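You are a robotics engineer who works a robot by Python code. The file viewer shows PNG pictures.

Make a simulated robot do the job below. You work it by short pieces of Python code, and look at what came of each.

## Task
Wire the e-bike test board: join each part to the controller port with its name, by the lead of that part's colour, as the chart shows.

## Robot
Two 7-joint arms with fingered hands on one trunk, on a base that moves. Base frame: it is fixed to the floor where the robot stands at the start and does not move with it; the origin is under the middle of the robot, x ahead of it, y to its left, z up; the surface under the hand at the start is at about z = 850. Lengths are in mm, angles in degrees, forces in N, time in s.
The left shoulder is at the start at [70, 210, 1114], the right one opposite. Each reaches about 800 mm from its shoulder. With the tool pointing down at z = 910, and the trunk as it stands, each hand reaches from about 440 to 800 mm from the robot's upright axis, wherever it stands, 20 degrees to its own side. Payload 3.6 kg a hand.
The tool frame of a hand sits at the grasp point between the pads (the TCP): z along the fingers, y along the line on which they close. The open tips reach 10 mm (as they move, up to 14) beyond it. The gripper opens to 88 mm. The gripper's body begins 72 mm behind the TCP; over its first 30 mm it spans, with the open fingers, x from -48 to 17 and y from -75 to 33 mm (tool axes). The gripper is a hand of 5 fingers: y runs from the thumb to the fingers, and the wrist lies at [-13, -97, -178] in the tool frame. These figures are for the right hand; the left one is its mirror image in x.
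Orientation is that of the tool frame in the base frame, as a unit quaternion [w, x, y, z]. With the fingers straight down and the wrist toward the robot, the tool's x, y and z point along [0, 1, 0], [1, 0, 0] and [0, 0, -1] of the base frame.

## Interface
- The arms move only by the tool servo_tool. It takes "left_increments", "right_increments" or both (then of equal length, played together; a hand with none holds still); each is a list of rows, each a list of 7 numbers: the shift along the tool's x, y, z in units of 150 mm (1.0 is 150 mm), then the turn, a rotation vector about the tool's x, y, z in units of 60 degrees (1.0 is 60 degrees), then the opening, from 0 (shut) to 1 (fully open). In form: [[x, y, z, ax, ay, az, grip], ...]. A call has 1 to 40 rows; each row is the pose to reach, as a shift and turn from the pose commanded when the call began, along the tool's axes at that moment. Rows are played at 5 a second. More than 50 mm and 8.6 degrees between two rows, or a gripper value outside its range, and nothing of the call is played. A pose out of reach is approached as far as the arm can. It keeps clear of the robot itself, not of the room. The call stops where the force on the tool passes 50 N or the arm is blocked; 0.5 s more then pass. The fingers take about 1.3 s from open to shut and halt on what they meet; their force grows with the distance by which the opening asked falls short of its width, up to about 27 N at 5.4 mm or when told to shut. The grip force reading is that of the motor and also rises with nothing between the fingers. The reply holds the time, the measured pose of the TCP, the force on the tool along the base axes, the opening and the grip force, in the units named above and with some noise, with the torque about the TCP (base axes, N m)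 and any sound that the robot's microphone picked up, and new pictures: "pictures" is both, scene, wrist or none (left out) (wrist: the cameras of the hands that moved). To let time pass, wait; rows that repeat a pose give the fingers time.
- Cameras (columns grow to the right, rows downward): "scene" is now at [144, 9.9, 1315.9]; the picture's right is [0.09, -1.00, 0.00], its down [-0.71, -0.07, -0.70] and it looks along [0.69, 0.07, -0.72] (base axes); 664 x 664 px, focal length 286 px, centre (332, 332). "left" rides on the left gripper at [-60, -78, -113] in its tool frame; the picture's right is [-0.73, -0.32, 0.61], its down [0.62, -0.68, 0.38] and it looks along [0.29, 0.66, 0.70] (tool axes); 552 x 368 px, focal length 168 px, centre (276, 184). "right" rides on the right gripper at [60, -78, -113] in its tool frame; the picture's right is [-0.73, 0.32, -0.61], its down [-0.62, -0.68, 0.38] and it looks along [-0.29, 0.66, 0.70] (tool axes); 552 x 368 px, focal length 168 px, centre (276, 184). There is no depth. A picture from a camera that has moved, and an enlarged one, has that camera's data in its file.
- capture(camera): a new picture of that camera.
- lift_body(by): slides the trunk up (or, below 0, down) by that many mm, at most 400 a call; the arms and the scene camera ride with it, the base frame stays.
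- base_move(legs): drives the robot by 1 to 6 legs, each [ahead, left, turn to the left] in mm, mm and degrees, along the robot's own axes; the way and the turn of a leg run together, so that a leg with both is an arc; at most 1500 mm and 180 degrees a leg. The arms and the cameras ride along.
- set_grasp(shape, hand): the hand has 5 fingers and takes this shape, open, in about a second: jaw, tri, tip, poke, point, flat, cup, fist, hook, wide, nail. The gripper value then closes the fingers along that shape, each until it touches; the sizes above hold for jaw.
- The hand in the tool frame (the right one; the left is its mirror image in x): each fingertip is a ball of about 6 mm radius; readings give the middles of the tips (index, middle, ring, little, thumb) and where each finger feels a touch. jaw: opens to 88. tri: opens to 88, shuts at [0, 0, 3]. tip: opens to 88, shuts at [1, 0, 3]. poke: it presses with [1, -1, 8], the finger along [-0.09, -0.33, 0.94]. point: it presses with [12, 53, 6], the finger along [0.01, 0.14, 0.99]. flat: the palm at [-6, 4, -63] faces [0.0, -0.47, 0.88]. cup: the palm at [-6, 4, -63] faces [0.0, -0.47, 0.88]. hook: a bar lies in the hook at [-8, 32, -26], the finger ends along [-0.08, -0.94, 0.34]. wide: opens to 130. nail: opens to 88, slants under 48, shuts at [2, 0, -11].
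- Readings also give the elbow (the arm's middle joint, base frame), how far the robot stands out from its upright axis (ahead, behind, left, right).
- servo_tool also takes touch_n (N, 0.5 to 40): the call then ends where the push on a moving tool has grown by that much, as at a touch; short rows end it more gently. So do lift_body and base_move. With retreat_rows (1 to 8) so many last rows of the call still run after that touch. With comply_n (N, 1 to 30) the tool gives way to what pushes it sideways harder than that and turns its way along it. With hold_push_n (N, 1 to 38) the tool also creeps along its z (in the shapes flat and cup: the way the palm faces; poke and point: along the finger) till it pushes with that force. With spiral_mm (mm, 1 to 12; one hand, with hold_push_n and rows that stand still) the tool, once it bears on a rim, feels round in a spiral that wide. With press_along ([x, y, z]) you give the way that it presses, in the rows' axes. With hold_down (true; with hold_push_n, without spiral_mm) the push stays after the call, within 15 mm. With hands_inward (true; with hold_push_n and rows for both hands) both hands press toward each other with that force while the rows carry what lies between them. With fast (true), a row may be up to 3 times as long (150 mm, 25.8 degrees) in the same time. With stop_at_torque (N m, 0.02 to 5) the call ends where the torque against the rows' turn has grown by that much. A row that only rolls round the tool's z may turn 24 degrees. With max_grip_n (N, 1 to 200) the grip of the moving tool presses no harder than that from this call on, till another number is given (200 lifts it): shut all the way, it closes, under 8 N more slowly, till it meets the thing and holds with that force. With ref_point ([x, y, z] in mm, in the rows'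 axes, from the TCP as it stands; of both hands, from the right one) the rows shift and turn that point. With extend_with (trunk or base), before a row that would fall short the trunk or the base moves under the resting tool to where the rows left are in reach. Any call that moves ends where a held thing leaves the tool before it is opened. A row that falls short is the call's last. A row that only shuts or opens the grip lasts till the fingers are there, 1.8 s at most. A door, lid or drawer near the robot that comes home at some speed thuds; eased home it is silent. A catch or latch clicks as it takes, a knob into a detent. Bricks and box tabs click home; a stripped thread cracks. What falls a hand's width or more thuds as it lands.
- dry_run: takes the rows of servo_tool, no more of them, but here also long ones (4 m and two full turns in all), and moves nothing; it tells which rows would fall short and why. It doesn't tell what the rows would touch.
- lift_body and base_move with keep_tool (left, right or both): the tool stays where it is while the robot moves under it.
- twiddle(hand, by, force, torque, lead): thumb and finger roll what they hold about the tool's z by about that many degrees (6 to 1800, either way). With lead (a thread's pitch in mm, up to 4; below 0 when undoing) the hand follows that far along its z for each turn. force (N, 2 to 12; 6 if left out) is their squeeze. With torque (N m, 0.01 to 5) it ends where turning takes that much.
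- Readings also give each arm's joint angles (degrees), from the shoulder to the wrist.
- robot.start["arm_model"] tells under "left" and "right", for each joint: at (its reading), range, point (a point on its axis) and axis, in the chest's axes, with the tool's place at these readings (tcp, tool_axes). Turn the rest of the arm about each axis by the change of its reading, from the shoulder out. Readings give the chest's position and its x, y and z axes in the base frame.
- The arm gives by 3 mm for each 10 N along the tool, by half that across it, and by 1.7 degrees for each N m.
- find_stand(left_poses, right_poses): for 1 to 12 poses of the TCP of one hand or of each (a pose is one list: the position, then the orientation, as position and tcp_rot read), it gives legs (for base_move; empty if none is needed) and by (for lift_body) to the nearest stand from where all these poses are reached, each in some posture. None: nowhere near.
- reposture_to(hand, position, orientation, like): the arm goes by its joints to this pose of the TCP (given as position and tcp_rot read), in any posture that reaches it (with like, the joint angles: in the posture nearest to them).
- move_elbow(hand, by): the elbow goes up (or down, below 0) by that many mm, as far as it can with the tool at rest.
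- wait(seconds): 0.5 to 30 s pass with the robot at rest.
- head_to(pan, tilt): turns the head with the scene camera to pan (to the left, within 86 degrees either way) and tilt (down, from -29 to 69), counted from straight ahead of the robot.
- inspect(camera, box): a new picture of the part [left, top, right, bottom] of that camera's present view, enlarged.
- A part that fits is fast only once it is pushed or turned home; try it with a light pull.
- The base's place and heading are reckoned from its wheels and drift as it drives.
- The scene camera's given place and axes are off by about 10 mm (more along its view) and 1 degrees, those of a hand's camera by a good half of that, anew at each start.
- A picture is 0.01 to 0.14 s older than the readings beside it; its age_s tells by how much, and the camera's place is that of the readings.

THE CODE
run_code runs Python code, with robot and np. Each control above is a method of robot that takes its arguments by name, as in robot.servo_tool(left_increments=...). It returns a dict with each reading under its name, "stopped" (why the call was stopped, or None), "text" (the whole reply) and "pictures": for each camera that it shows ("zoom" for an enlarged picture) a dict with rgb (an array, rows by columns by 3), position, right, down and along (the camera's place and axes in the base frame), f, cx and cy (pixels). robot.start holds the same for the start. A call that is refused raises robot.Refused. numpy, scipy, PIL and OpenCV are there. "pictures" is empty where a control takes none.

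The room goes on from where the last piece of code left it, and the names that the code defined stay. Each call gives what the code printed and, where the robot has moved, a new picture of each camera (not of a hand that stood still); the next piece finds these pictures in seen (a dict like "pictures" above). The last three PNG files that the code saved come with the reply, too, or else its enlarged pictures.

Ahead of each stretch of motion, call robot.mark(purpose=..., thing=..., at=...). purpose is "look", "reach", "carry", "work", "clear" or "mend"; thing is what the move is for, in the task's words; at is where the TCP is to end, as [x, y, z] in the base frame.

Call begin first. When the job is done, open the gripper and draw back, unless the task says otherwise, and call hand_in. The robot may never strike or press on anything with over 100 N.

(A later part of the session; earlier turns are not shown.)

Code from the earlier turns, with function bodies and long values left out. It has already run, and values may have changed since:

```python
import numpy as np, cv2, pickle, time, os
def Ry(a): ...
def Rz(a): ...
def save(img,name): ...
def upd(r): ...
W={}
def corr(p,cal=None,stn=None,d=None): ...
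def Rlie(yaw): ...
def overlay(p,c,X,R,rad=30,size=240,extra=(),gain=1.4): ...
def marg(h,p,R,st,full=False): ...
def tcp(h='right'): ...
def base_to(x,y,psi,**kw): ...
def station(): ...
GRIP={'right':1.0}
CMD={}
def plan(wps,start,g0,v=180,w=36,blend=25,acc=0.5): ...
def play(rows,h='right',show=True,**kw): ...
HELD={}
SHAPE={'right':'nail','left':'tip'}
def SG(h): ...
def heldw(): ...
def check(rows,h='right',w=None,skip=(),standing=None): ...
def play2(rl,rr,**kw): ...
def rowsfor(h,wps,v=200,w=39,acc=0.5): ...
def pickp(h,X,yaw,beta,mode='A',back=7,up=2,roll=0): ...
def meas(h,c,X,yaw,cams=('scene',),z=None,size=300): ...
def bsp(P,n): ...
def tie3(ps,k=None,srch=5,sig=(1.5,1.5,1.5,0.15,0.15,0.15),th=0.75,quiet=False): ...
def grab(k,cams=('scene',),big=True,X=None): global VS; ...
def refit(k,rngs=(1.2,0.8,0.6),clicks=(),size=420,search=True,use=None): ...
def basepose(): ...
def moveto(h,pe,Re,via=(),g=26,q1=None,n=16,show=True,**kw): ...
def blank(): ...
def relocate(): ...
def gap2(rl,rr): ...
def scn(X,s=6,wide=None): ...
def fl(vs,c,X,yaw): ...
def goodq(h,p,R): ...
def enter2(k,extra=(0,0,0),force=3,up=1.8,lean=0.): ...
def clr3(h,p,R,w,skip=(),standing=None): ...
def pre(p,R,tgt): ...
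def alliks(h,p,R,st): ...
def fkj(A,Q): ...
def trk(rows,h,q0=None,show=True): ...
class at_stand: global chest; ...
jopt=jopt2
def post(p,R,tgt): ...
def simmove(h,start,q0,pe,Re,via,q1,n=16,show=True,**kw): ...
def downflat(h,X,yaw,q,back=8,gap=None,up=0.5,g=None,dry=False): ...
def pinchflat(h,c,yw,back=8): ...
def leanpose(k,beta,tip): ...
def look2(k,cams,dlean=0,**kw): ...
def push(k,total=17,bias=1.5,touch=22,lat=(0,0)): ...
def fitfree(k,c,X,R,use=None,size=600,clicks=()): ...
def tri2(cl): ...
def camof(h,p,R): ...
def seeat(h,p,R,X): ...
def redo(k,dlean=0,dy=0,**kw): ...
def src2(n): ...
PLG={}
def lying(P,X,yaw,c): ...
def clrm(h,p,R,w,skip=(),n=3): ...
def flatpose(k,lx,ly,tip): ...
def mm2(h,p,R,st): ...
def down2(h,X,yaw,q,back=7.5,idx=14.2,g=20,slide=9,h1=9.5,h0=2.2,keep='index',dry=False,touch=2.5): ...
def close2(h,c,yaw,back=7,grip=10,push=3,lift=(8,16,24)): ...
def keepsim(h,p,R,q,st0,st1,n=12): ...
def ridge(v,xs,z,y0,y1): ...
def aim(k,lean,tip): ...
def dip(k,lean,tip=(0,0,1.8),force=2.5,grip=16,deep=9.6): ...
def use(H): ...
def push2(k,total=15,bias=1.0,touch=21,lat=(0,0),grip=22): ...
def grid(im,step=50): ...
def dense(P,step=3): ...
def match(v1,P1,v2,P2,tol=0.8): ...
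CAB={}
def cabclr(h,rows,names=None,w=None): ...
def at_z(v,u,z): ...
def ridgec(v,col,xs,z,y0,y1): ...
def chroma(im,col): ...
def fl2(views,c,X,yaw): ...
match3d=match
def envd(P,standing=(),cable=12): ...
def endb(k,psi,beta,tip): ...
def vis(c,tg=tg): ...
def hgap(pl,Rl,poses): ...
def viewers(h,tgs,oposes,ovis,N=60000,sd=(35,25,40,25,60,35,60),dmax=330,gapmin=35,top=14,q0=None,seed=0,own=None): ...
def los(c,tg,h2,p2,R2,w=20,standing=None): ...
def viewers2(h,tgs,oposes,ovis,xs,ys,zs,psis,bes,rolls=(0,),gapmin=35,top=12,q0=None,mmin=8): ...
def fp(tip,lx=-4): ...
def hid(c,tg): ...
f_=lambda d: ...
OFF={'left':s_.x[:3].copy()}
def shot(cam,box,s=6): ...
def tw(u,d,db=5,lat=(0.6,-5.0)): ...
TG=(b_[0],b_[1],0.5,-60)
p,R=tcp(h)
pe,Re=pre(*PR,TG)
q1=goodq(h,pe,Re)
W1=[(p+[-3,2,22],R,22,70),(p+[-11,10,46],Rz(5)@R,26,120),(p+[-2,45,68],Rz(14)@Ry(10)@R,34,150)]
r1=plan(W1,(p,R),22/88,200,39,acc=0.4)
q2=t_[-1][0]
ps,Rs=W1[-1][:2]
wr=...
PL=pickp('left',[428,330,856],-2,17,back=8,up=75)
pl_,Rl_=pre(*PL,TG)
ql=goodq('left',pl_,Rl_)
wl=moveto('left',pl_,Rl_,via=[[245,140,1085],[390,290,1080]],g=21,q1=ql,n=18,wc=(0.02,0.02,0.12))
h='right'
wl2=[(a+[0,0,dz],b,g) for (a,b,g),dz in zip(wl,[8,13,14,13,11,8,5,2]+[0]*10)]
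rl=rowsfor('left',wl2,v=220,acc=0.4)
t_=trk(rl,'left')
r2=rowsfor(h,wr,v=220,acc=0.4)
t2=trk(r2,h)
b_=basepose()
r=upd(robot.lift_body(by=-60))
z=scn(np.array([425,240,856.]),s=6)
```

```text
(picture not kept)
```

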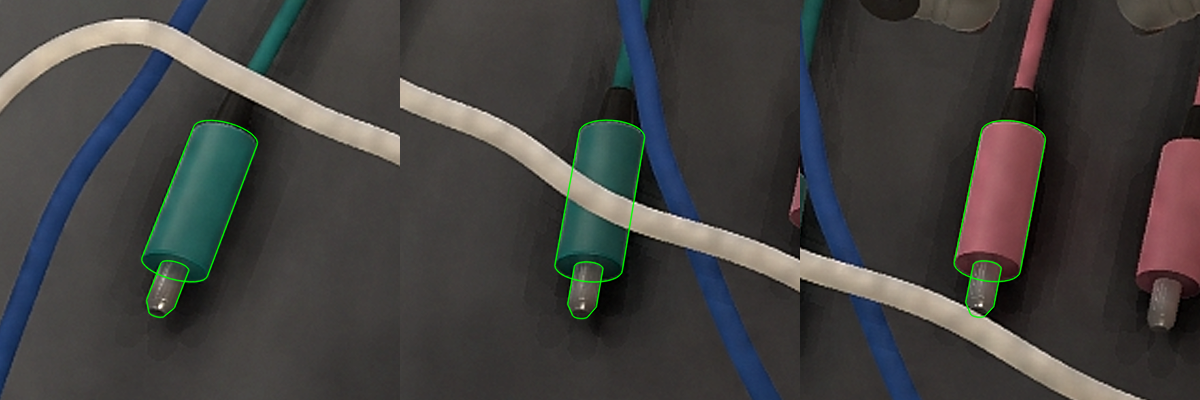

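```python
h='right'; X1,y1=PLG[('teal',1)]; pe,Re=pickp(h,X1,y1,27,back=6,up=18); p,R=tcp(h)
rows=rowsfor(h,[(pe+[0,-50,6],Re,21,100),(pe,Re,21,70)],acc=0.4); t_=trk(rows,h); check(rows,h); cabclr(h,rows,['blue','white']); gap2([(*tcp('left'),0)],rows)
print(min(clrm(h,a,b,21)[0] for a,b,g in rows)); 
for sd in (0,1.5,2.5):
    a,b=pickp(h,X1+[0,sd,0],y1,27,back=8,up=2.2); print(sd,clrm(h,a,b,21,skip=(('teal',1),)))
blank()
```

```text
rows 8 err 0.0 margins [17, 18, 19, 19, 20, 19, 17, 17] end [78, -6, -125, 50, -21, 48, 123] min elbow z 1168 max step 3
rows 8 clear [(18.1, 'table', 0, 7)] | dry: every row is in reach 
cables [(-20.9, 'blue', 'row', 5, 'sph', 65, [467.0, 203.0, 919.0]), (58.8, 'white', 'row', 7, 'sph', 12, [399.0, 261.0, 974.0])]
hands gap 37
(7.9, 'teal1', 'body', 0)
0 [(-2.2, 'pink0', 'body', 17), (8.1, 'pink0', 'collar', 17), (13.8, 'teal0', 'body', 7)]
1.5 [(-1.0, 'pink0', 'body', 17), (8.9, 'pink0', 'collar', 17), (12.7, 'teal0', 'body', 7)]
2.5 [(-0.2, 'pink0', 'body', 17), (9.5, 'pink0', 'collar', 17), (11.9, 'teal0', 'body', 6)]
at 747 s; pictures: scene, a.png
```

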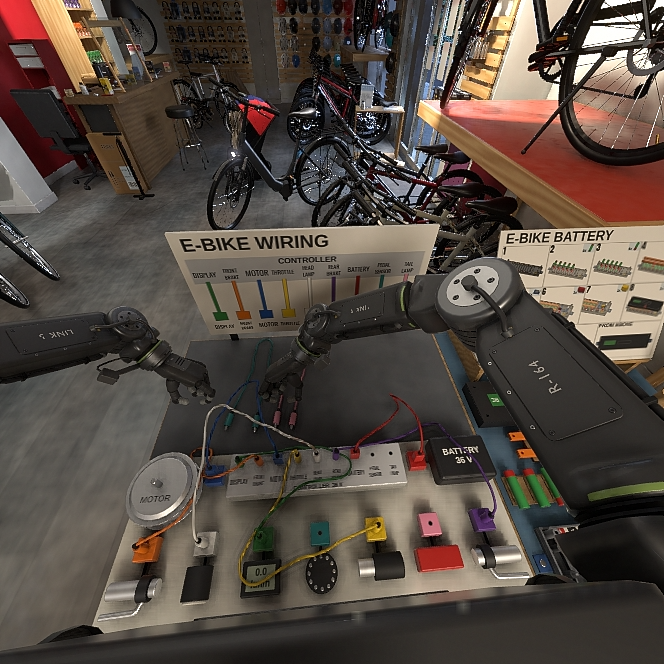

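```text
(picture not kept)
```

```python
robot.mark(purpose='reach',thing='teal plug (first end)',at=[float(x) for x in pe-[0,0,15]])
r=play(rows,h)
X,yw,q=meas(h,'teal',X1,y1,cams=('scene','left'),size=400)
```

```text
t 749.0 stop  | p [421.6 216.9 863.9] F [-0.4, -0.9, -0.5] w 21.1 g 0.1 q [74, -4, -116, 51, -34, 49, 128]
right tie [ 0.94  1.62 -0.34  0.02 -0.02 -0.04] n 1  bad {}
scene tie [ 0.03  0.   -0.13 -0.    0.    0.  ] n 6  bad {}
left tie [1.   0.15 1.01 0.07 0.04 0.07] n 4  bad {}
plug [418.91 215.5  856.17] yaw -3.9 shift [-0.27  0.16  0.21] tips(up,side,fwd) [[17.1, 20.3, -8.9], [18.2, -14.5, -10.2]]
at 749 s; pictures: scene, right, a.png
```

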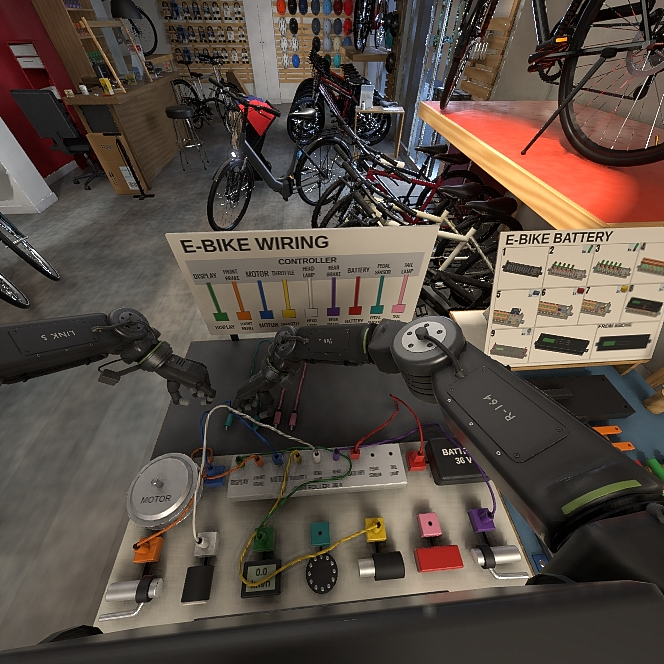

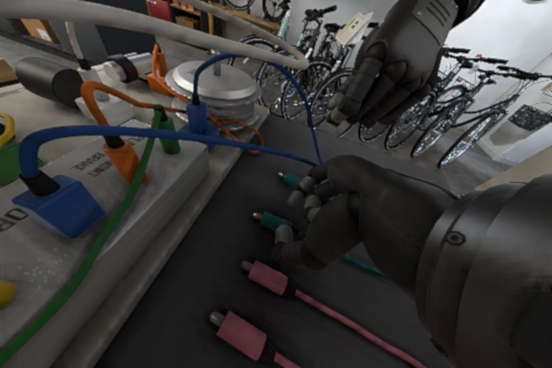

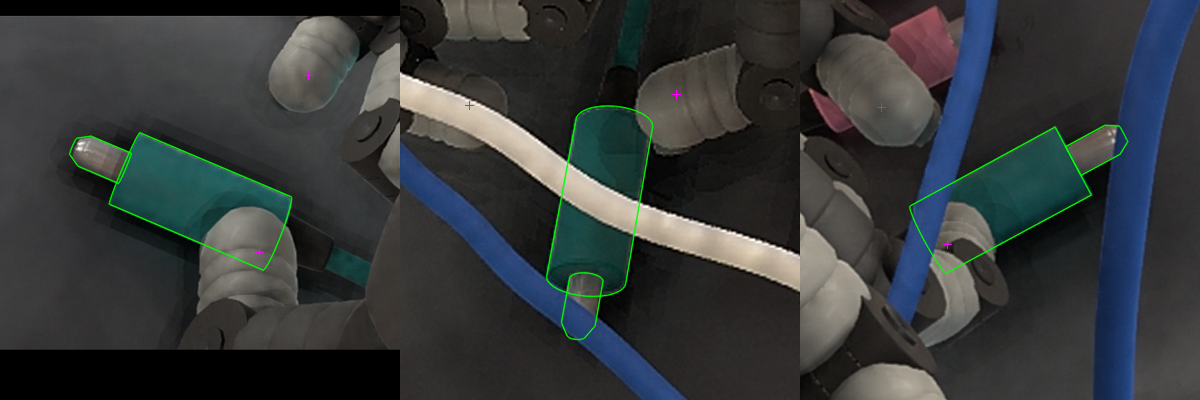

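```python
r=down2(h,X,yw,q,idx=14.3,keep='thumb',g=21,slide=0,back=8,h1=9)
X,yw,q=meas(h,'teal',X,yw,cams=('scene','left'),size=400)
```

```text
rows 7 err 0.0 margins [19, 19, 19, 19, 19, 18, 18] end [71, -5, -114, 47, -36, 50, 127] min elbow z 1139 max step 0
t 750.9 stop  | p [420.2 218.4 845.7] F [-0.2, -0.2, 2.3] w 21.0 g 0.0 q [67, -4, -104, 47, -49, 53, 132]
   > right_touch: [-, -, -, -, [-2.7, -15.8, -4.8]]
   tips now [[-1.1, 21.7, -7.4], [0.0, -13.1, -8.7]]
right no features
scene tie [ 0.04  0.   -0.18  0.    0.    0.01] n 6  bad {}
left tie [0.97 0.16 1.08 0.07 0.03 0.07] n 4  bad {}
plug [417.28 214.84 855.98] yaw -3.7 shift [1.78 1.17 0.2 ] tips(up,side,fwd) [[0.1, 20.1, -6.0], [1.3, -14.7, -7.3]]
at 751 s; pictures: scene, right, a.png
```

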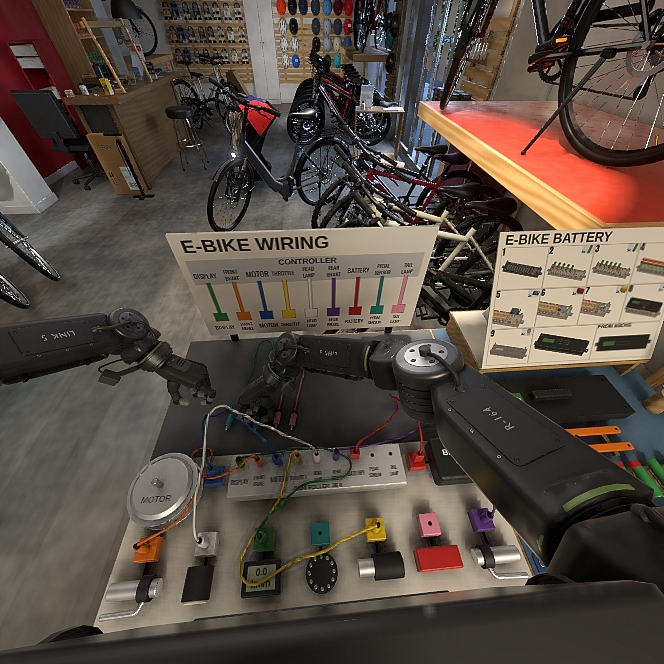

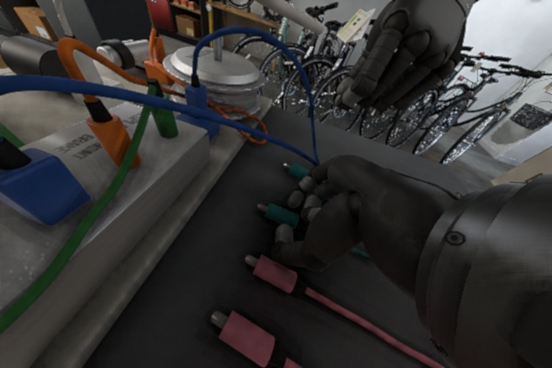

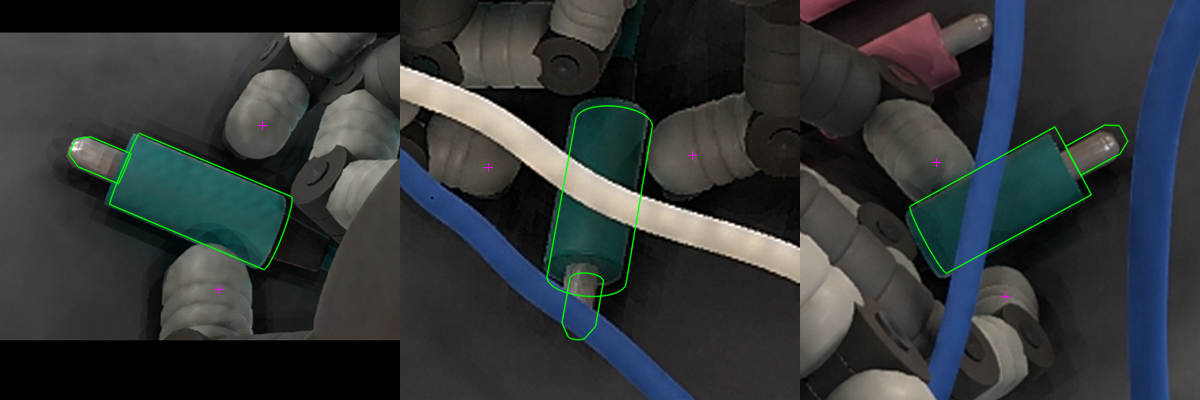

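```python
r=close2(h,'teal',yw,back=7.3,grip=20,lift=(8,16,22))
HELD['X0'],HELD['R0']=HELD['Xin'].copy(),HELD['Rin'].copy(); grab(None,('scene','left')); Xw,Rw=refit(None,search=False,size=480,rngs=(2.6,2.0,1.4,1.0,0.6)); HR=dict(HELD)
```

```text
t 753.2 stop  | p [420.6 216.4 846. ] F [-0.3, -0.7, 3.6] w 8.0 g 5.3 q [67, -4, -104, 47, -49, 53, 131]
   > right_touch: [[1.9, 6.4, -9.2], -, -, -, [1.6, -8.9, -9.7]]
   [2.7, 8.6, -10.5] [3.2, -13.0, -12.5]
t 754.3 stop  | p [420.1 217.9 866.6] F [0.3, 0.1, -0.7] w 5.9 g 9.0 q [68, -1, -101, 52, -53, 53, 136]
   > right_touch: [[4.1, 3.9, -10.4], -, -, -, [2.0, -9.3, -11.0]]
   [4.7, 7.9, -10.6] [1.7, -11.4, -11.9]
right tie [ 1.74  0.99 -1.15  0.01 -0.05 -0.03] n 1  bad {}
scene tie [ 0.03 -0.   -0.14 -0.    0.    0.01] n 6  bad {}
left tie [0.94 0.2  1.06 0.07 0.03 0.07] n 4  bad {}
pts [('r', 0, 44), ('r', 1, 26), ('s', 0, 28), ('s', 1, 12), ('l', 0, 27), ('l', 1, 25)] shift [ 0.13 -0.01  0.41] sd tip [0.14 0.1  0.15] sd ang [0.36 0.64]
held: pitch 25.5 skew -7.5 pinch (h,side,fwd) [ 2.45  0.16 -6.58]
at 754 s; pictures: scene, right, a.png
```

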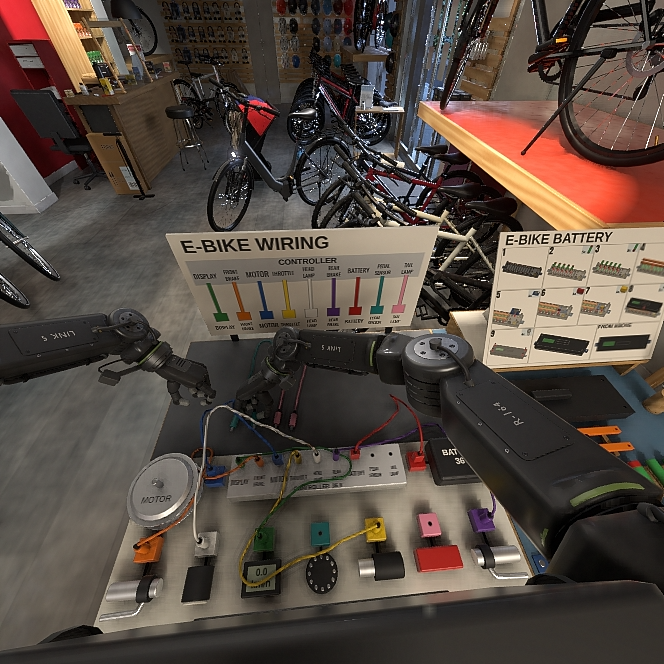

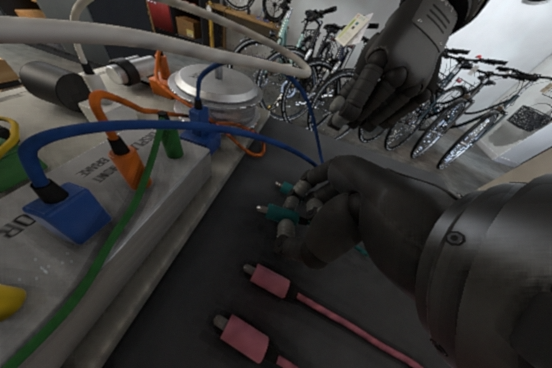

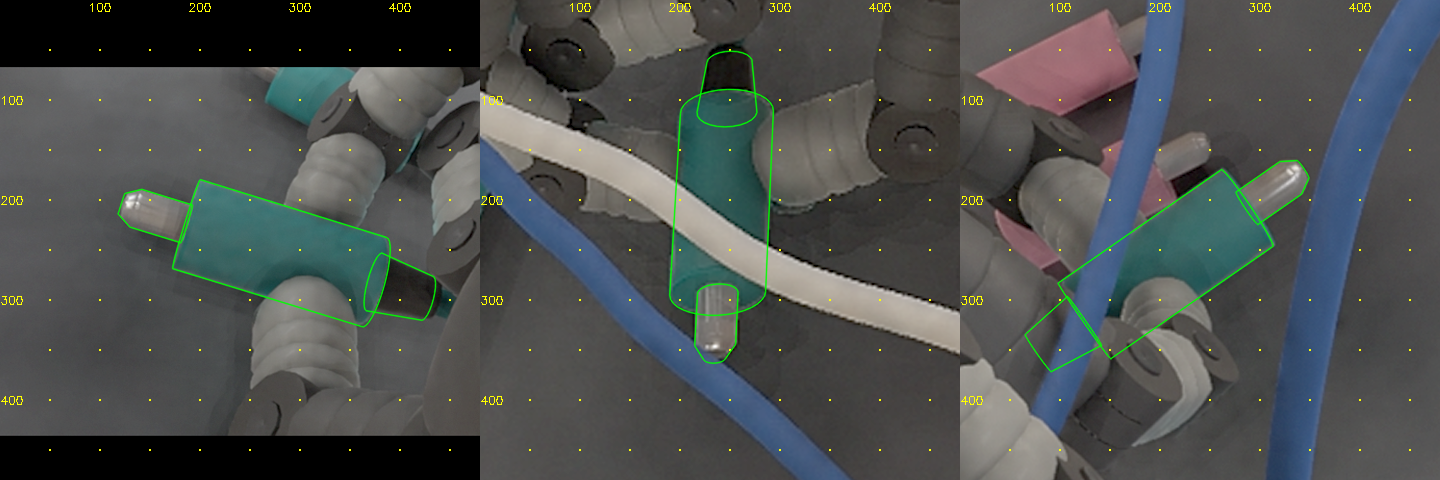

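```python
h='right'; p,R=tcp(h); Xw,Rw=heldw(); U=np.array([668,212,0.])
def arc(a,dz,dx=0): Q=Rz(a); return (U+Q@(p-U)+[dx,0,dz],Rz(a*0.55)@R,0)
rows=rowsfor(h,[arc(5,5),arc(10,10,1),arc(15,15,2)],v=80,acc=0.4); t_=trk(rows,h); print(rows[-1][0]); cabclr(h,rows[-1:],['blue','white'],w=8); print(min(clrm(h,a,b,8,skip=(('teal',1),))[0] for a,b,g in rows))
robot.mark(purpose='carry',thing='teal plug (first end) out from under the blue lead',at=[float(x) for x in rows[-1][0]])
r=play(rows,h,max_grip_n=20); PLG.pop(('teal',1),None)
z=scn(np.array([440,250,856.]),s=5); ZS=z
PLG[('teal',0)]=fl([z],'teal',*PLG[('teal',0)]); print(PLG[('teal',0)]); im=grid(z['rgb'])
save(np.hstack([overlay(z,'teal',PLG[('teal',0)][0],Rlie(PLG[('teal',0)][1]),size=im.shape[0],rad=40),im]),'a')
```

```text
rows 6 err 0.0 margins [22, 24, 24, 21, 19, 19] end [71, 6, -101, 55, -50, 62, 127] min elbow z 1131 max step 2
[429.03 153.55 881.6 ]
cables [(2.9, 'blue', 'row', 0, 'sph', 10, [442.0, 199.0, 931.0]), (77.0, 'white', 'row', 0, 'sph', 12, [380.0, 222.0, 980.0])]
(16.5, 'pink0', 'body', 16)
t 756.0 stop  | p [430.  153.4 883.3] F [-0.6, -0.2, 0.0] w 5.9 g 9.2 q [71, 6, -100, 57, -52, 62, 128]
   > right_touch: [[4.2, 5.4, -9.1], -, -, -, [2.6, -8.1, -11.1]]
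scene tie [ 0.01  0.02 -0.07 -0.    0.    0.  ] n 5  bad {}
(array([428.79, 278.52, 856.03]), np.float64(-10.773988817361777))
at 756 s; pictures: scene, right, a.png
```

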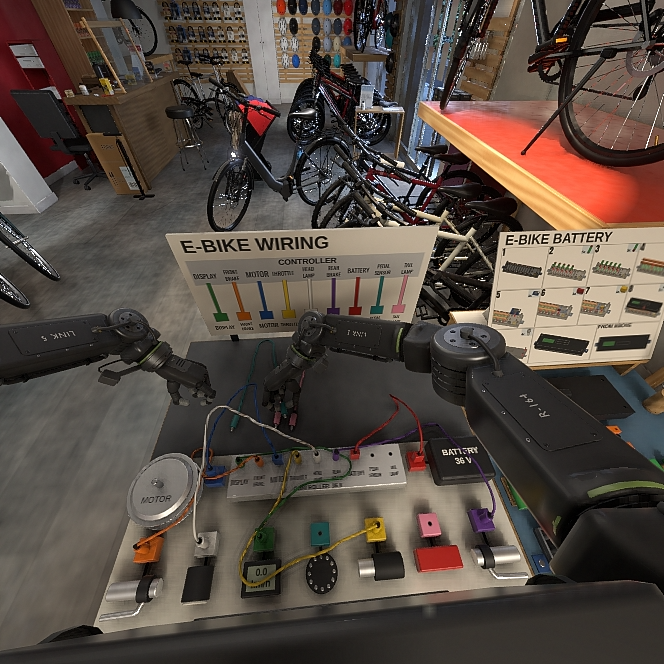

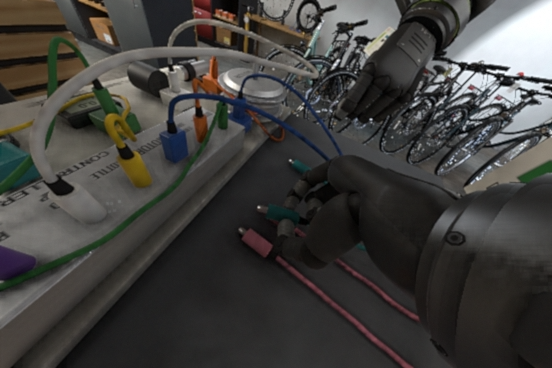

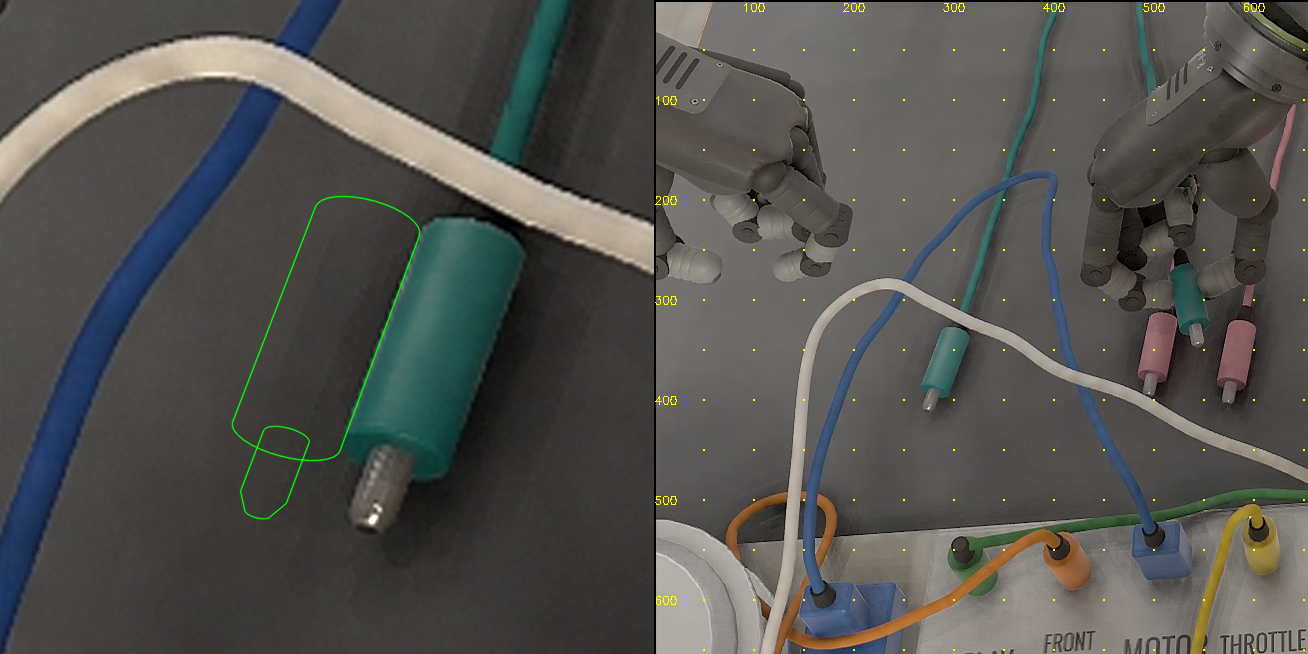

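```python
X,yw=fl([z],'teal',np.array([425.5,265,856]),-11); PLG[('teal',0)]=fl([z],'teal',X,yw); print(PLG[('teal',0)])
zl=shot('left',[160,60,420,320],4); zl['good']=tie3([zl],None,sig=(1.5,1.5,1.5,.15,.15,.15)); ZL=corr(zl)
zr=shot('right',[150,40,400,240],4); zr['good']=tie3([zr],None,sig=(1.5,1.5,1.5,.15,.15,.15)); ZR=corr(zr)
for u in [(310,310),(330,240),(350,175),(375,100),(395,20),(490,20),(500,90)]: print(at_z(ZS,np.array(u,float),851.6).round(0))
save(grid(ZL['rgb']),'a'); save(grid(ZR['rgb']),'b')
```

```text
(array([425.45, 265.02, 855.97]), np.float64(-11.314689199944583))
left no features
right no features
[453. 262. 852.]
[489. 257. 852.]
[526. 252. 852.]
[571. 245. 852.]
[625. 240. 852.]
[621. 188. 852.]
[573. 180. 852.]
at 756 s; pictures: a.png, b.png
```

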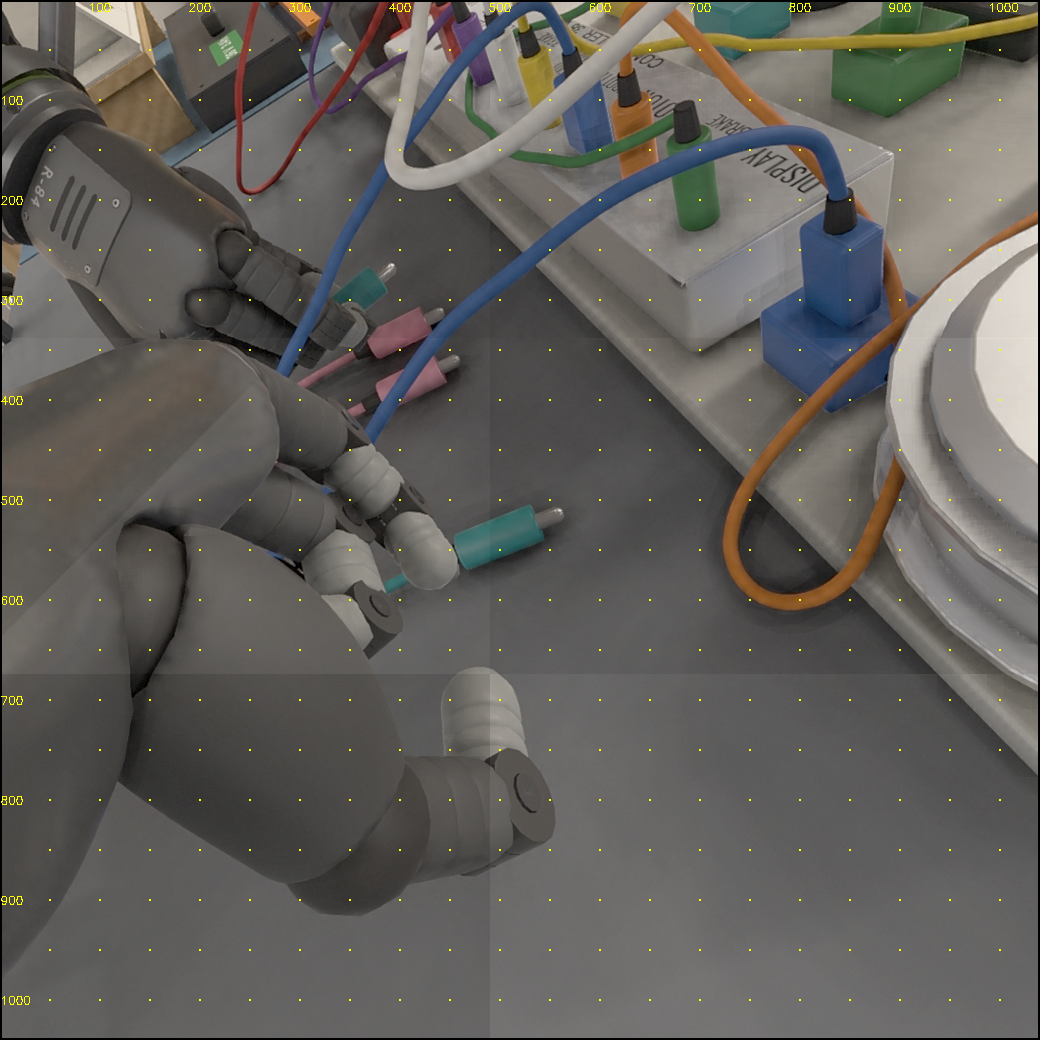

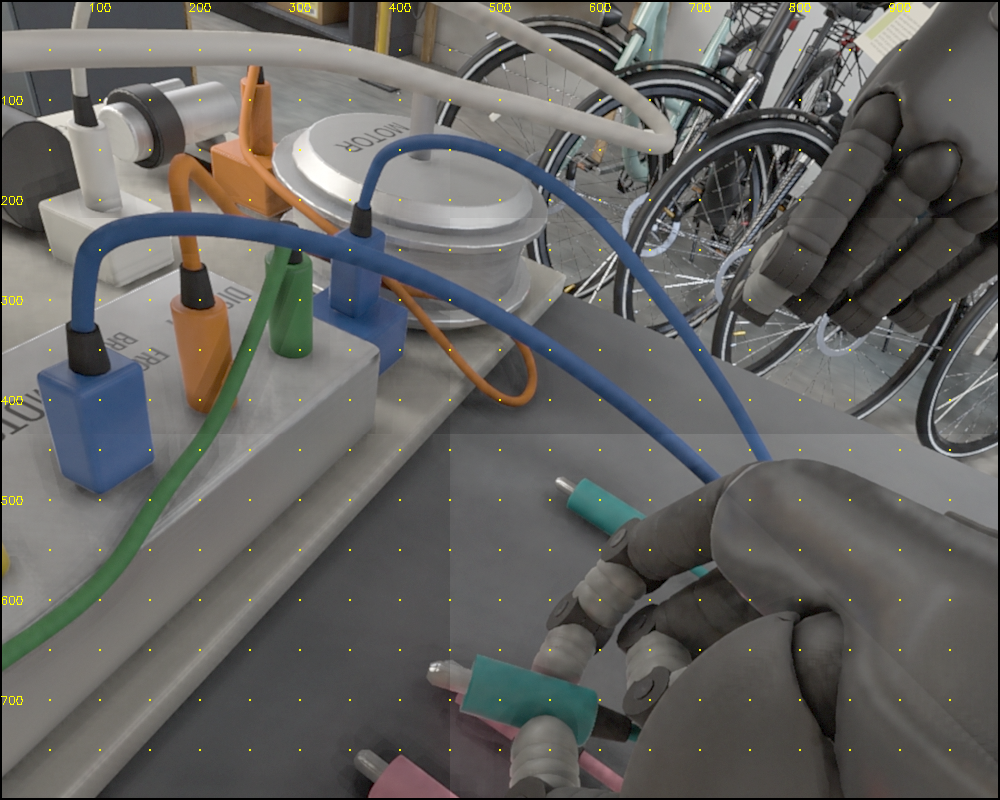

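```python
Pb=[(497,528),(470,470),(440,410),(415,350),(400,290),(393,240),(398,190),(380,174),(340,183),(300,215),(260,265),(225,315),(190,370),(165,440),(155,520),(163,585)]
Rb=[(85,325),(90,260),(120,230),(190,222),(300,236),(400,268),(500,320),(600,385),(715,478),(790,540)]
Rb2=[(362,205),(378,160),(420,142),(490,155),(560,187),(620,245),(690,335),(765,455),(810,530)]
Lb=[(838,195),(820,150),(780,135),(700,155),(600,205),(520,265),(440,335),(375,435),(330,492),(270,552)]
for u,m,m2,m3 in zip(Pb,match3d(ZS,np.array(Pb,float),ZR,np.array(Rb,float),2),match3d(ZS,np.array(Pb,float),ZR,np.array(Rb2,float),2),match3d(ZS,np.array(Pb,float),ZL,np.array(Lb,float),2)): print(u,m,m2,m3)
blank()
```

```text
(497, 528) [[316, 156, 935]] [] [[337, 165, 877]]
(470, 470) [[329, 163, 956]] [] [[359, 176, 883]]
(440, 410) [[351, 175, 959]] [] [[383, 190, 888]]
(415, 350) [[378, 188, 953]] [[367, 182, 976]] [[410, 202, 890]]
(400, 290) [[411, 199, 942]] [[390, 190, 979]] [[445, 214, 879]]
(393, 240) [[443, 208, 926]] [[423, 199, 960]] [[475, 222, 871]]
(398, 190) [] [[470, 209, 923]] []
(380, 174) [] [] []
(340, 183) [] [] []
(300, 215) [] [[479, 260, 893]] [[474, 257, 902]]
(260, 265) [[466, 281, 873]] [[440, 266, 918]] [[438, 265, 921]]
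(225, 315) [[441, 293, 874]] [[408, 270, 936]] [[405, 268, 941]]
(190, 370) [[415, 303, 875]] [[380, 275, 946]] [[378, 273, 950]]
(165, 440) [[381, 304, 882]] [[352, 277, 949]] [[350, 276, 952]]
(155, 520) [[344, 297, 892]] [[324, 276, 945]] [[324, 277, 945]]
(163, 585) [[316, 286, 900]] [[308, 276, 926]] [[309, 277, 923]]
at 756 s; pictures: a.png
```

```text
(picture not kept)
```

```python
CAB['blue']=np.array([[316,154,935],[320,157,951],[329,163,956],[351,175,959],[378,188,953],[411,199,942],[443,208,926],[480,214,905],[498,226,890],[496,243,888],[476,258,898],[438,265,921],[405,268,941],[378,273,950],[350,276,952],[324,277,945],[308,277,924.]])
h='left'; X0,y0=PLG[('teal',0)]; pe,Re=pickp(h,X0,y0,22.5,back=6,up=18); p,R=tcp(h)
rows=rowsfor(h,[(pe+[2,52,6],Re,21,100),(pe,Re,21,70)],acc=0.4); t_=trk(rows,h); check(rows,h); cabclr(h,rows,['blue','white']); gap2(rows,[(*tcp('right'),0)])
assert min(x[2] for x in t_)>5
robot.mark(purpose='reach',thing='teal plug (second end)',at=[float(x) for x in pe-[0,0,15]])
r=play(rows,h)
X,yw,q=meas(h,'teal',X0,y0,cams=('scene','right'),size=400)
```

```text
rows 9 err 0.0 margins [16, 15, 12, 10, 11, 12, 13, 14, 14] end [82, 35, -123, 68, -35, 67, 93] min elbow z 1196 max step 4
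rows 9 clear [(18.0, 'table', 0, 8)] | dry: every row is in reach 
cables [(-7.5, 'blue', 'row', 5, 'sph', 50, [465.0, 260.0, 904.0]), (43.9, 'white', 'row', 0, 'sph', 9, [399.0, 264.0, 974.0])]
hands gap 17
t 758.4 stop  | p [428.7 260.5 861.5] F [-0.2, 0.1, -0.8] w 21.6 g 0.1 q [83, 35, -125, 70, -33, 66, 93]
left tie [ 0.3  -0.59  0.18 -0.01  0.    0.02] n 1  bad {}
scene tie [-0.01 -0.02 -0.05 -0.01  0.01  0.01] n 5  bad {}
right no features
plug [423.43 264.21 855.42] yaw -10.8 shift [ 1.05  2.23 -1.43] tips(up,side,fwd) [[18.1, -19.6, -8.4], [18.8, 13.7, -9.5]]
at 758 s; pictures: scene, left, a.png
```

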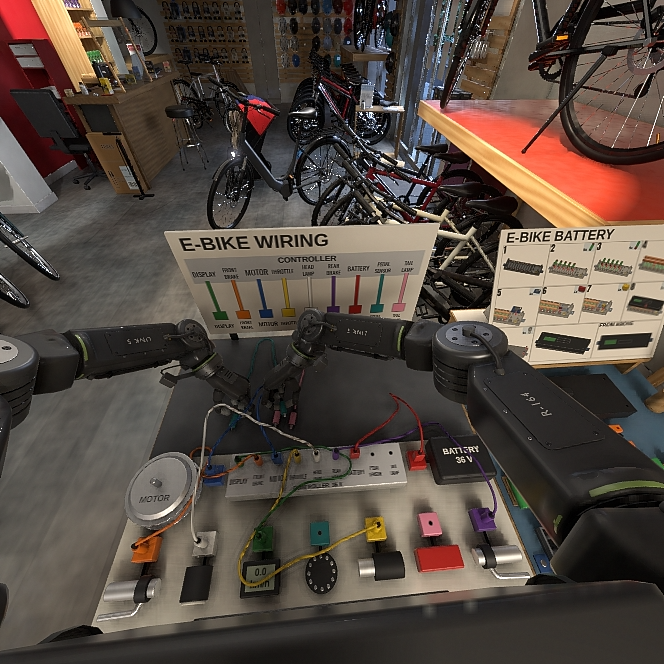

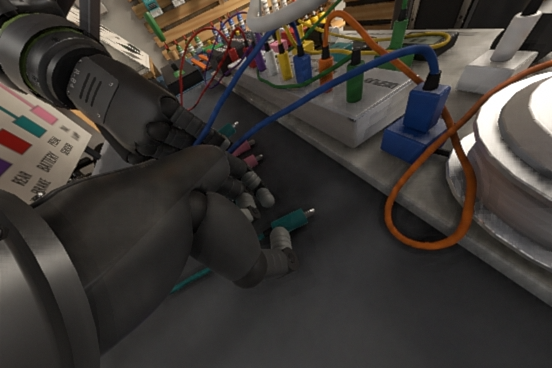

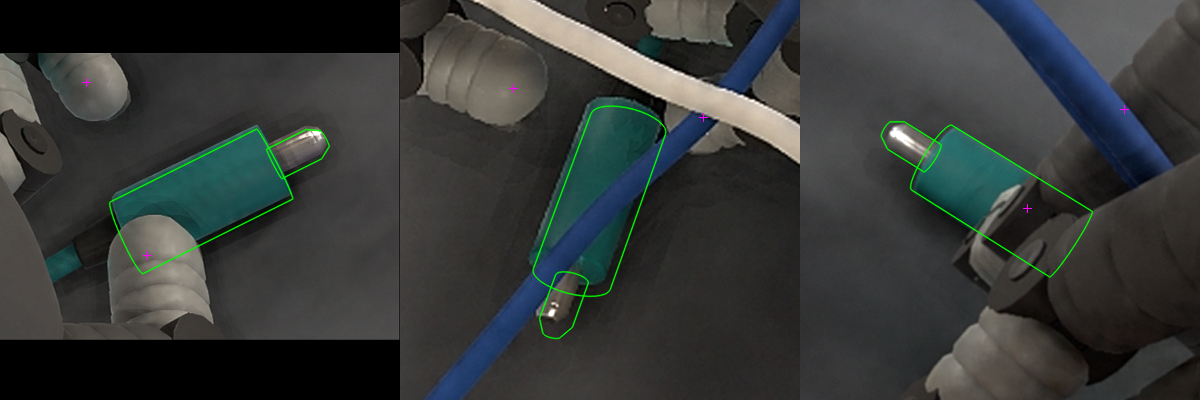

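```python
X,yw,q=meas(h,'teal',X0,y0,cams=('scene',),size=400)
if abs(q.mean(0)[1])<6:
    r=down2(h,X,yw,q,idx=0,g=21,slide=0,back=8,h1=9)
    X,yw,q=meas(h,'teal',X,yw,cams=('scene',),size=400)
```

```text
left tie [ 0.3  -0.59  0.18 -0.01  0.    0.02] n 1  bad {}
scene tie [-0.01 -0.02 -0.05 -0.01  0.01  0.01] n 5  bad {}
plug [423.7  264.1  856.77] yaw -11.4 shift [0.97 0.84 0.68] tips(up,side,fwd) [[16.8, -19.4, -8.3], [17.4, 13.9, -9.0]]
rows 7 err 0.0 margins [14, 14, 14, 14, 14, 14, 14] end [79, 34, -122, 66, -35, 67, 92] min elbow z 1181 max step 0
t 760.1 stop  | p [430.1 263.2 845.4] F [-0.9, 0.3, 1.8] w 21.6 g 0.2 q [81, 34, -124, 67, -33, 66, 92]
   > left_touch: [[2.3, 13.0, -4.6], -, -, -, [2.7, -19.8, -6.6]]
   tips now [[0.7, -16.5, -9.0], [1.3, 16.8, -9.8]]
left tie [ 1.21 -0.66 -1.45  0.01 -0.04  0.04] n 1  bad {}
scene tie [-0.   -0.01 -0.06 -0.01  0.01  0.01] n 5  bad {}
plug [423.69 264.36 857.09] yaw -11.5 shift [0.72 0.4  0.46] tips(up,side,fwd) [[1.1, -16.6, -8.2], [1.7, 16.7, -8.8]]
at 760 s; pictures: scene, left, a.png
```

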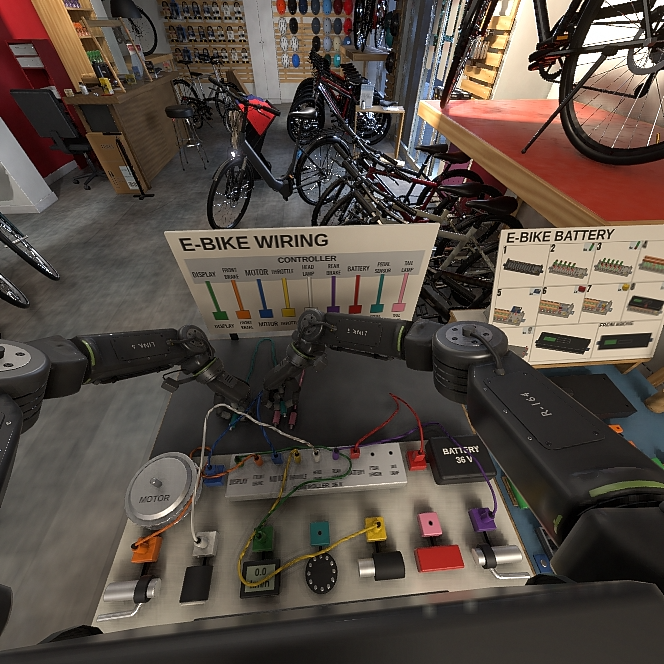

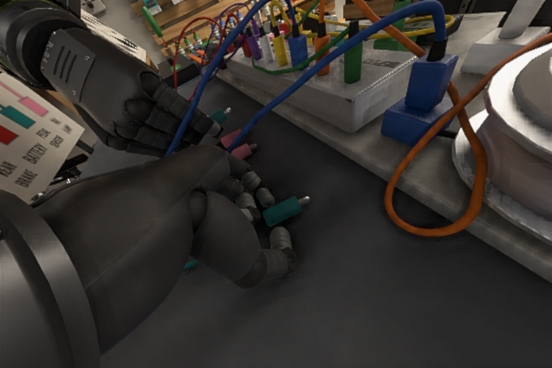

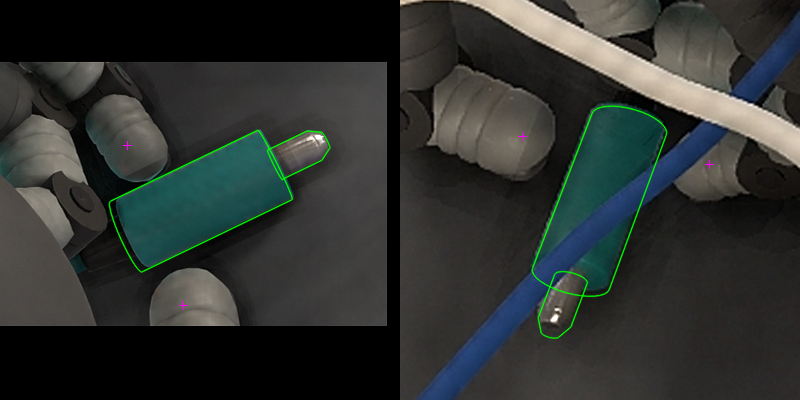

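```python
r=close2(h,'teal',yw,back=8.3,grip=20,lift=(8,16,22))
HELD['X0'],HELD['R0']=HELD['Xin'].copy(),HELD['Rin'].copy(); grab(None,('scene',)); Xw,Rw=refit(None,search=False,size=480,rngs=(2.6,2.0,1.4,1.0,0.6)); HL=dict(HELD); PLG.pop(('teal',0),None)
```

```text
t 761.6 stop  | p [430.3 262.9 845. ] F [-0.4, 0.1, 2.0] w 8.8 g 2.9 q [81, 34, -124, 67, -33, 66, 92]
   > left_touch: [[-1.9, 5.2, -9.8], -, -, -, [-1.0, -9.4, -9.8]]
   [-3.0, 9.1, -9.2] [-2.2, -12.6, -12.2]
t 762.8 stop  | p [429.7 263.1 866.8] F [-0.3, 0.8, -0.5] w 7.3 g 9.2 q [84, 36, -124, 70, -34, 66, 94]
   > left_touch: [[-2.3, 5.3, -10.2], -, -, -, [-1.4, -7.9, -11.0]]
   [-3.2, 8.0, -9.8] [-2.1, -12.0, -11.6]
left tie [ 0.51 -0.35 -0.39  0.   -0.02  0.02] n 1  bad {}
scene tie [ 0.01  0.01 -0.1  -0.01  0.01  0.01] n 5  bad {}
pts [('l', 0, 47), ('l', 1, 25), ('s', 0, 25), ('s', 1, 11)] shift [0.92 1.03 1.14] sd tip [0.36 0.25 0.67] sd ang [0.48 0.95]
held: pitch 23.4 skew -1.1 pinch (h,side,fwd) [ 2.   -0.08 -7.8 ]
at 763 s; pictures: scene, left, a.png
```

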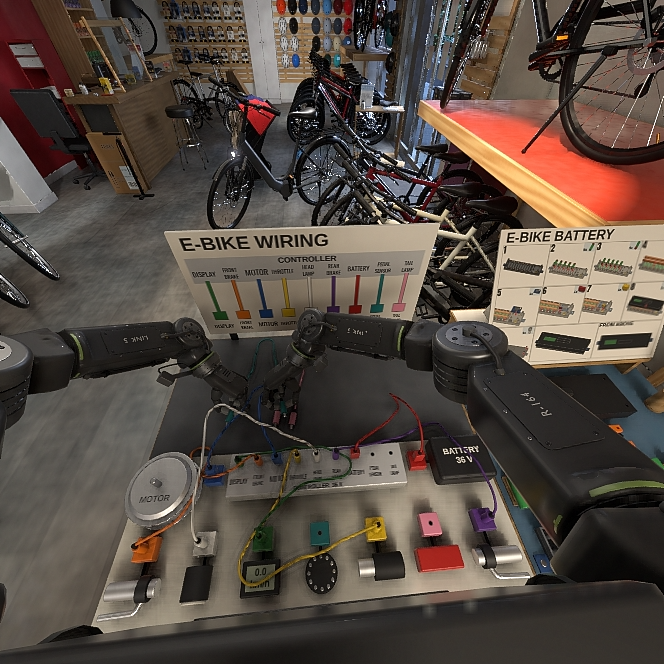

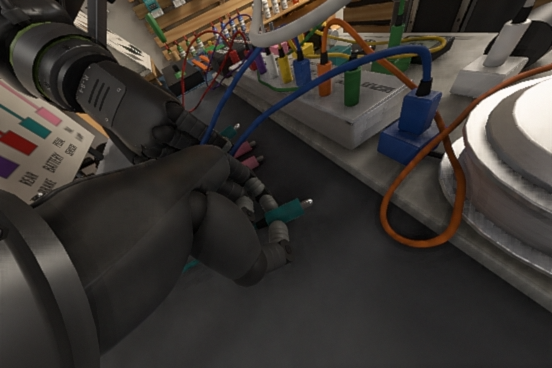

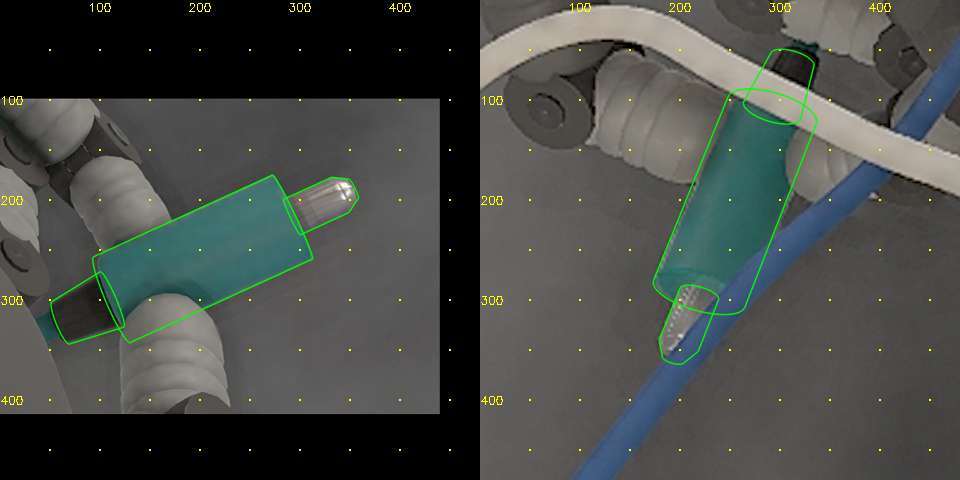

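```python
ST2=(-13,73,0.4,1342)
use(HR)
for psi in (18,22,26):
    for be in (22,25,28):
        a,b=endb('c_teal',psi,be,(0,0,-11)); print('R',psi,be,[(round(x[0]),x[1]) for x in clr3('right',a,b,6,skip=('c_teal','ctrl'))],clr3('right',a,b,19,skip=('c_teal','ctrl'))[0][:2],marg('right',a,b,ST2),camof('right',a,b)[0].round(0))
use(HL)
for psi in (0,15,30):
    a,b=endb('p_teal',psi,22,(0,0,-11)); print('L',psi,[(round(x[0]),x[1]) for x in clr3('left',a,b,6,skip=('p_teal',))],marg('left',a,b,ST2),seeat('left',a+[0,0,25],b,W['c_teal'])); cabclr('left',[(a,b,0)],['green','yellow','white'])
blank()
```

```text
R 18 22 [(4, 'c_red'), (4, 'p_purple'), (7, 'b_pink')] (2.2, 'c_red') 35 [ 227. -136.  888.]
R 18 25 [(2, 'c_red'), (10, 'b_pink'), (12, 'p_purple')] (0.5, 'c_red') 34 [ 227. -136.  894.]
R 18 28 [(1, 'c_red'), (13, 'b_pink'), (20, 'p_purple')] (-1.1, 'c_red') 32 [ 227. -136.  900.]
R 22 22 [(3, 'p_purple'), (5, 'c_red'), (13, 'board')] (2.9, 'p_purple') 36 [ 234. -142.  888.]
R 22 25 [(4, 'c_red'), (12, 'p_purple'), (15, 'batt')] (2.3, 'c_red') 35 [ 235. -142.  894.]
R 22 28 [(2, 'c_red'), (14, 'batt'), (21, 'p_purple')] (0.7, 'c_red') 34 [ 235. -141.  900.]
R 26 22 [(5, 'p_purple'), (6, 'batt'), (7, 'c_red')] (5.2, 'p_purple') 38 [ 243. -147.  888.]
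R 26 25 [(5, 'c_red'), (6, 'batt'), (14, 'p_purple')] (4.2, 'c_red') 36 [ 243. -147.  894.]
R 26 28 [(4, 'c_red'), (6, 'batt'), (24, 'p_purple')] (2.5, 'c_red') 35 [ 243. -147.  900.]
L 0 [(14, 'board'), (15, 'b_teal'), (22, 'throttle')] 31 (array([ 81., 156., 912.]), array([292., 187.]))
cables [(-4.1, 'yellow', 'row', 0, 'sph', 6, [184.0, 43.0, 904.0]), (56.1, 'green', 'row', 0, 'sph', 17, [239.0, 135.0, 945.0]), (115.9, 'white', 'row', 0, 'sph', 13, [316.0, 83.0, 938.0])]
L 15 [(15, 'b_teal'), (16, 'board'), (20, 'throttle')] 34 (array([ 66., 123., 912.]), array([282., 165.]))
cables [(-4.3, 'yellow', 'row', 0, 'sph', 8, [186.0, 36.0, 906.0]), (60.8, 'green', 'row', 0, 'sph', 17, [198.0, 177.0, 921.0]), (112.5, 'white', 'row', 0, 'sph', 1, [316.0, 83.0, 938.0])]
L 30 [(15, 'b_teal'), (19, 'board'), (19, 'throttle')] 30 (array([ 60.,  88., 912.]), array([273., 143.]))
cables [(-2.3, 'yellow', 'row', 0, 'sph', 9, [187.0, 32.0, 907.0]), (56.2, 'green', 'row', 0, 'sph', 4, [274.0, 61.0, 908.0]), (105.5, 'white', 'row', 0, 'sph', 4, [316.0, 83.0, 938.0])]
at 763 s; pictures: a.png
```

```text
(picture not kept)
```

```python
pl,Rl=tcp('left'); pr,Rr=tcp('right')
rl=rowsfor('left',[(pl+[4,28,4],Rl,0),(pl+[18,48,22],Ry(-7)@Rl,0)],v=90,acc=0.4); t_=trk(rl,'left')
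rr=rowsfor('right',[(pr+[22,-10,18],Ry(-7)@Rr,0)],v=50,acc=0.4); t2=trk(rr,'right')
cabclr('left',[(rl[-1][0]+[0,0,d],rl[-1][1],0) for d in (0,30,60,95)],['blue','white'],w=6); cabclr('right',[(rr[-1][0]+[0,0,d],rr[-1][1],0) for d in (0,30,60,95)],['blue','white'],w=6)
assert min(x[2] for x in t_+t2)>5
robot.mark(purpose='carry',thing='teal lead (both plugs) to the PEDAL SENSOR port and socket',at=[float(x) for x in W['c_teal']+[0,0,30]])
r=play2(rl,rr,max_grip_n=20)
r=upd(robot.lift_body(by=95)); CMD.clear(); print(r['stopped'],station(),tcp('left')[0],tcp('right')[0],r['left_gripper_width'],r['right_gripper_width'])
```

```text
rows 5 err 0.0 margins [14, 12, 12, 14, 14] end [87, 43, -123, 72, -38, 67, 90] min elbow z 1199 max step 2
rows 5 err 0.0 margins [18, 20, 21, 22, 22] end [75, 9, -102, 62, -53, 59, 129] min elbow z 1142 max step 1
cables [(0.5, 'blue', 'row', 0, 'sph', 8, [442.0, 264.0, 919.0]), (37.6, 'white', 'row', 2, 'sph', 8, [399.0, 264.0, 974.0])]
cables [(21.6, 'blue', 'row', 0, 'sph', 8, [445.0, 208.0, 925.0]), (77.9, 'white', 'row', 2, 'sph', 8, [380.0, 222.0, 980.0])]
t 764.4 stop  | p [446.7 311.9 888.1] F [-0.2, 0.1, -0.9] w 7.3 g 9.2 q [88, 43, -124, 74, -37, 66, 90]
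   > left_touch: [[-3.1, 5.3, -10.3], -, -, -, [-1.6, -7.8, -11.1]]
t 764.4 stop  | p [451.  142.9 900. ] F [0.1, 0.5, -0.2] w 5.9 g 8.9 q [75, 9, -100, 62, -55, 59, 129]
   > right_touch: [[3.0, 5.0, -9.7], -, -, -, [1.5, -7.6, -11.5]]
None (np.float64(-12.582442645268115), np.float64(73.98108913347383), np.float64(0.3856478952171558), np.float64(1342.0999999999997)) [446.13 311.57 982.5 ] [454.11 143.52 994.9 ] 7.3 5.9
at 766 s; pictures: scene, right, left
```

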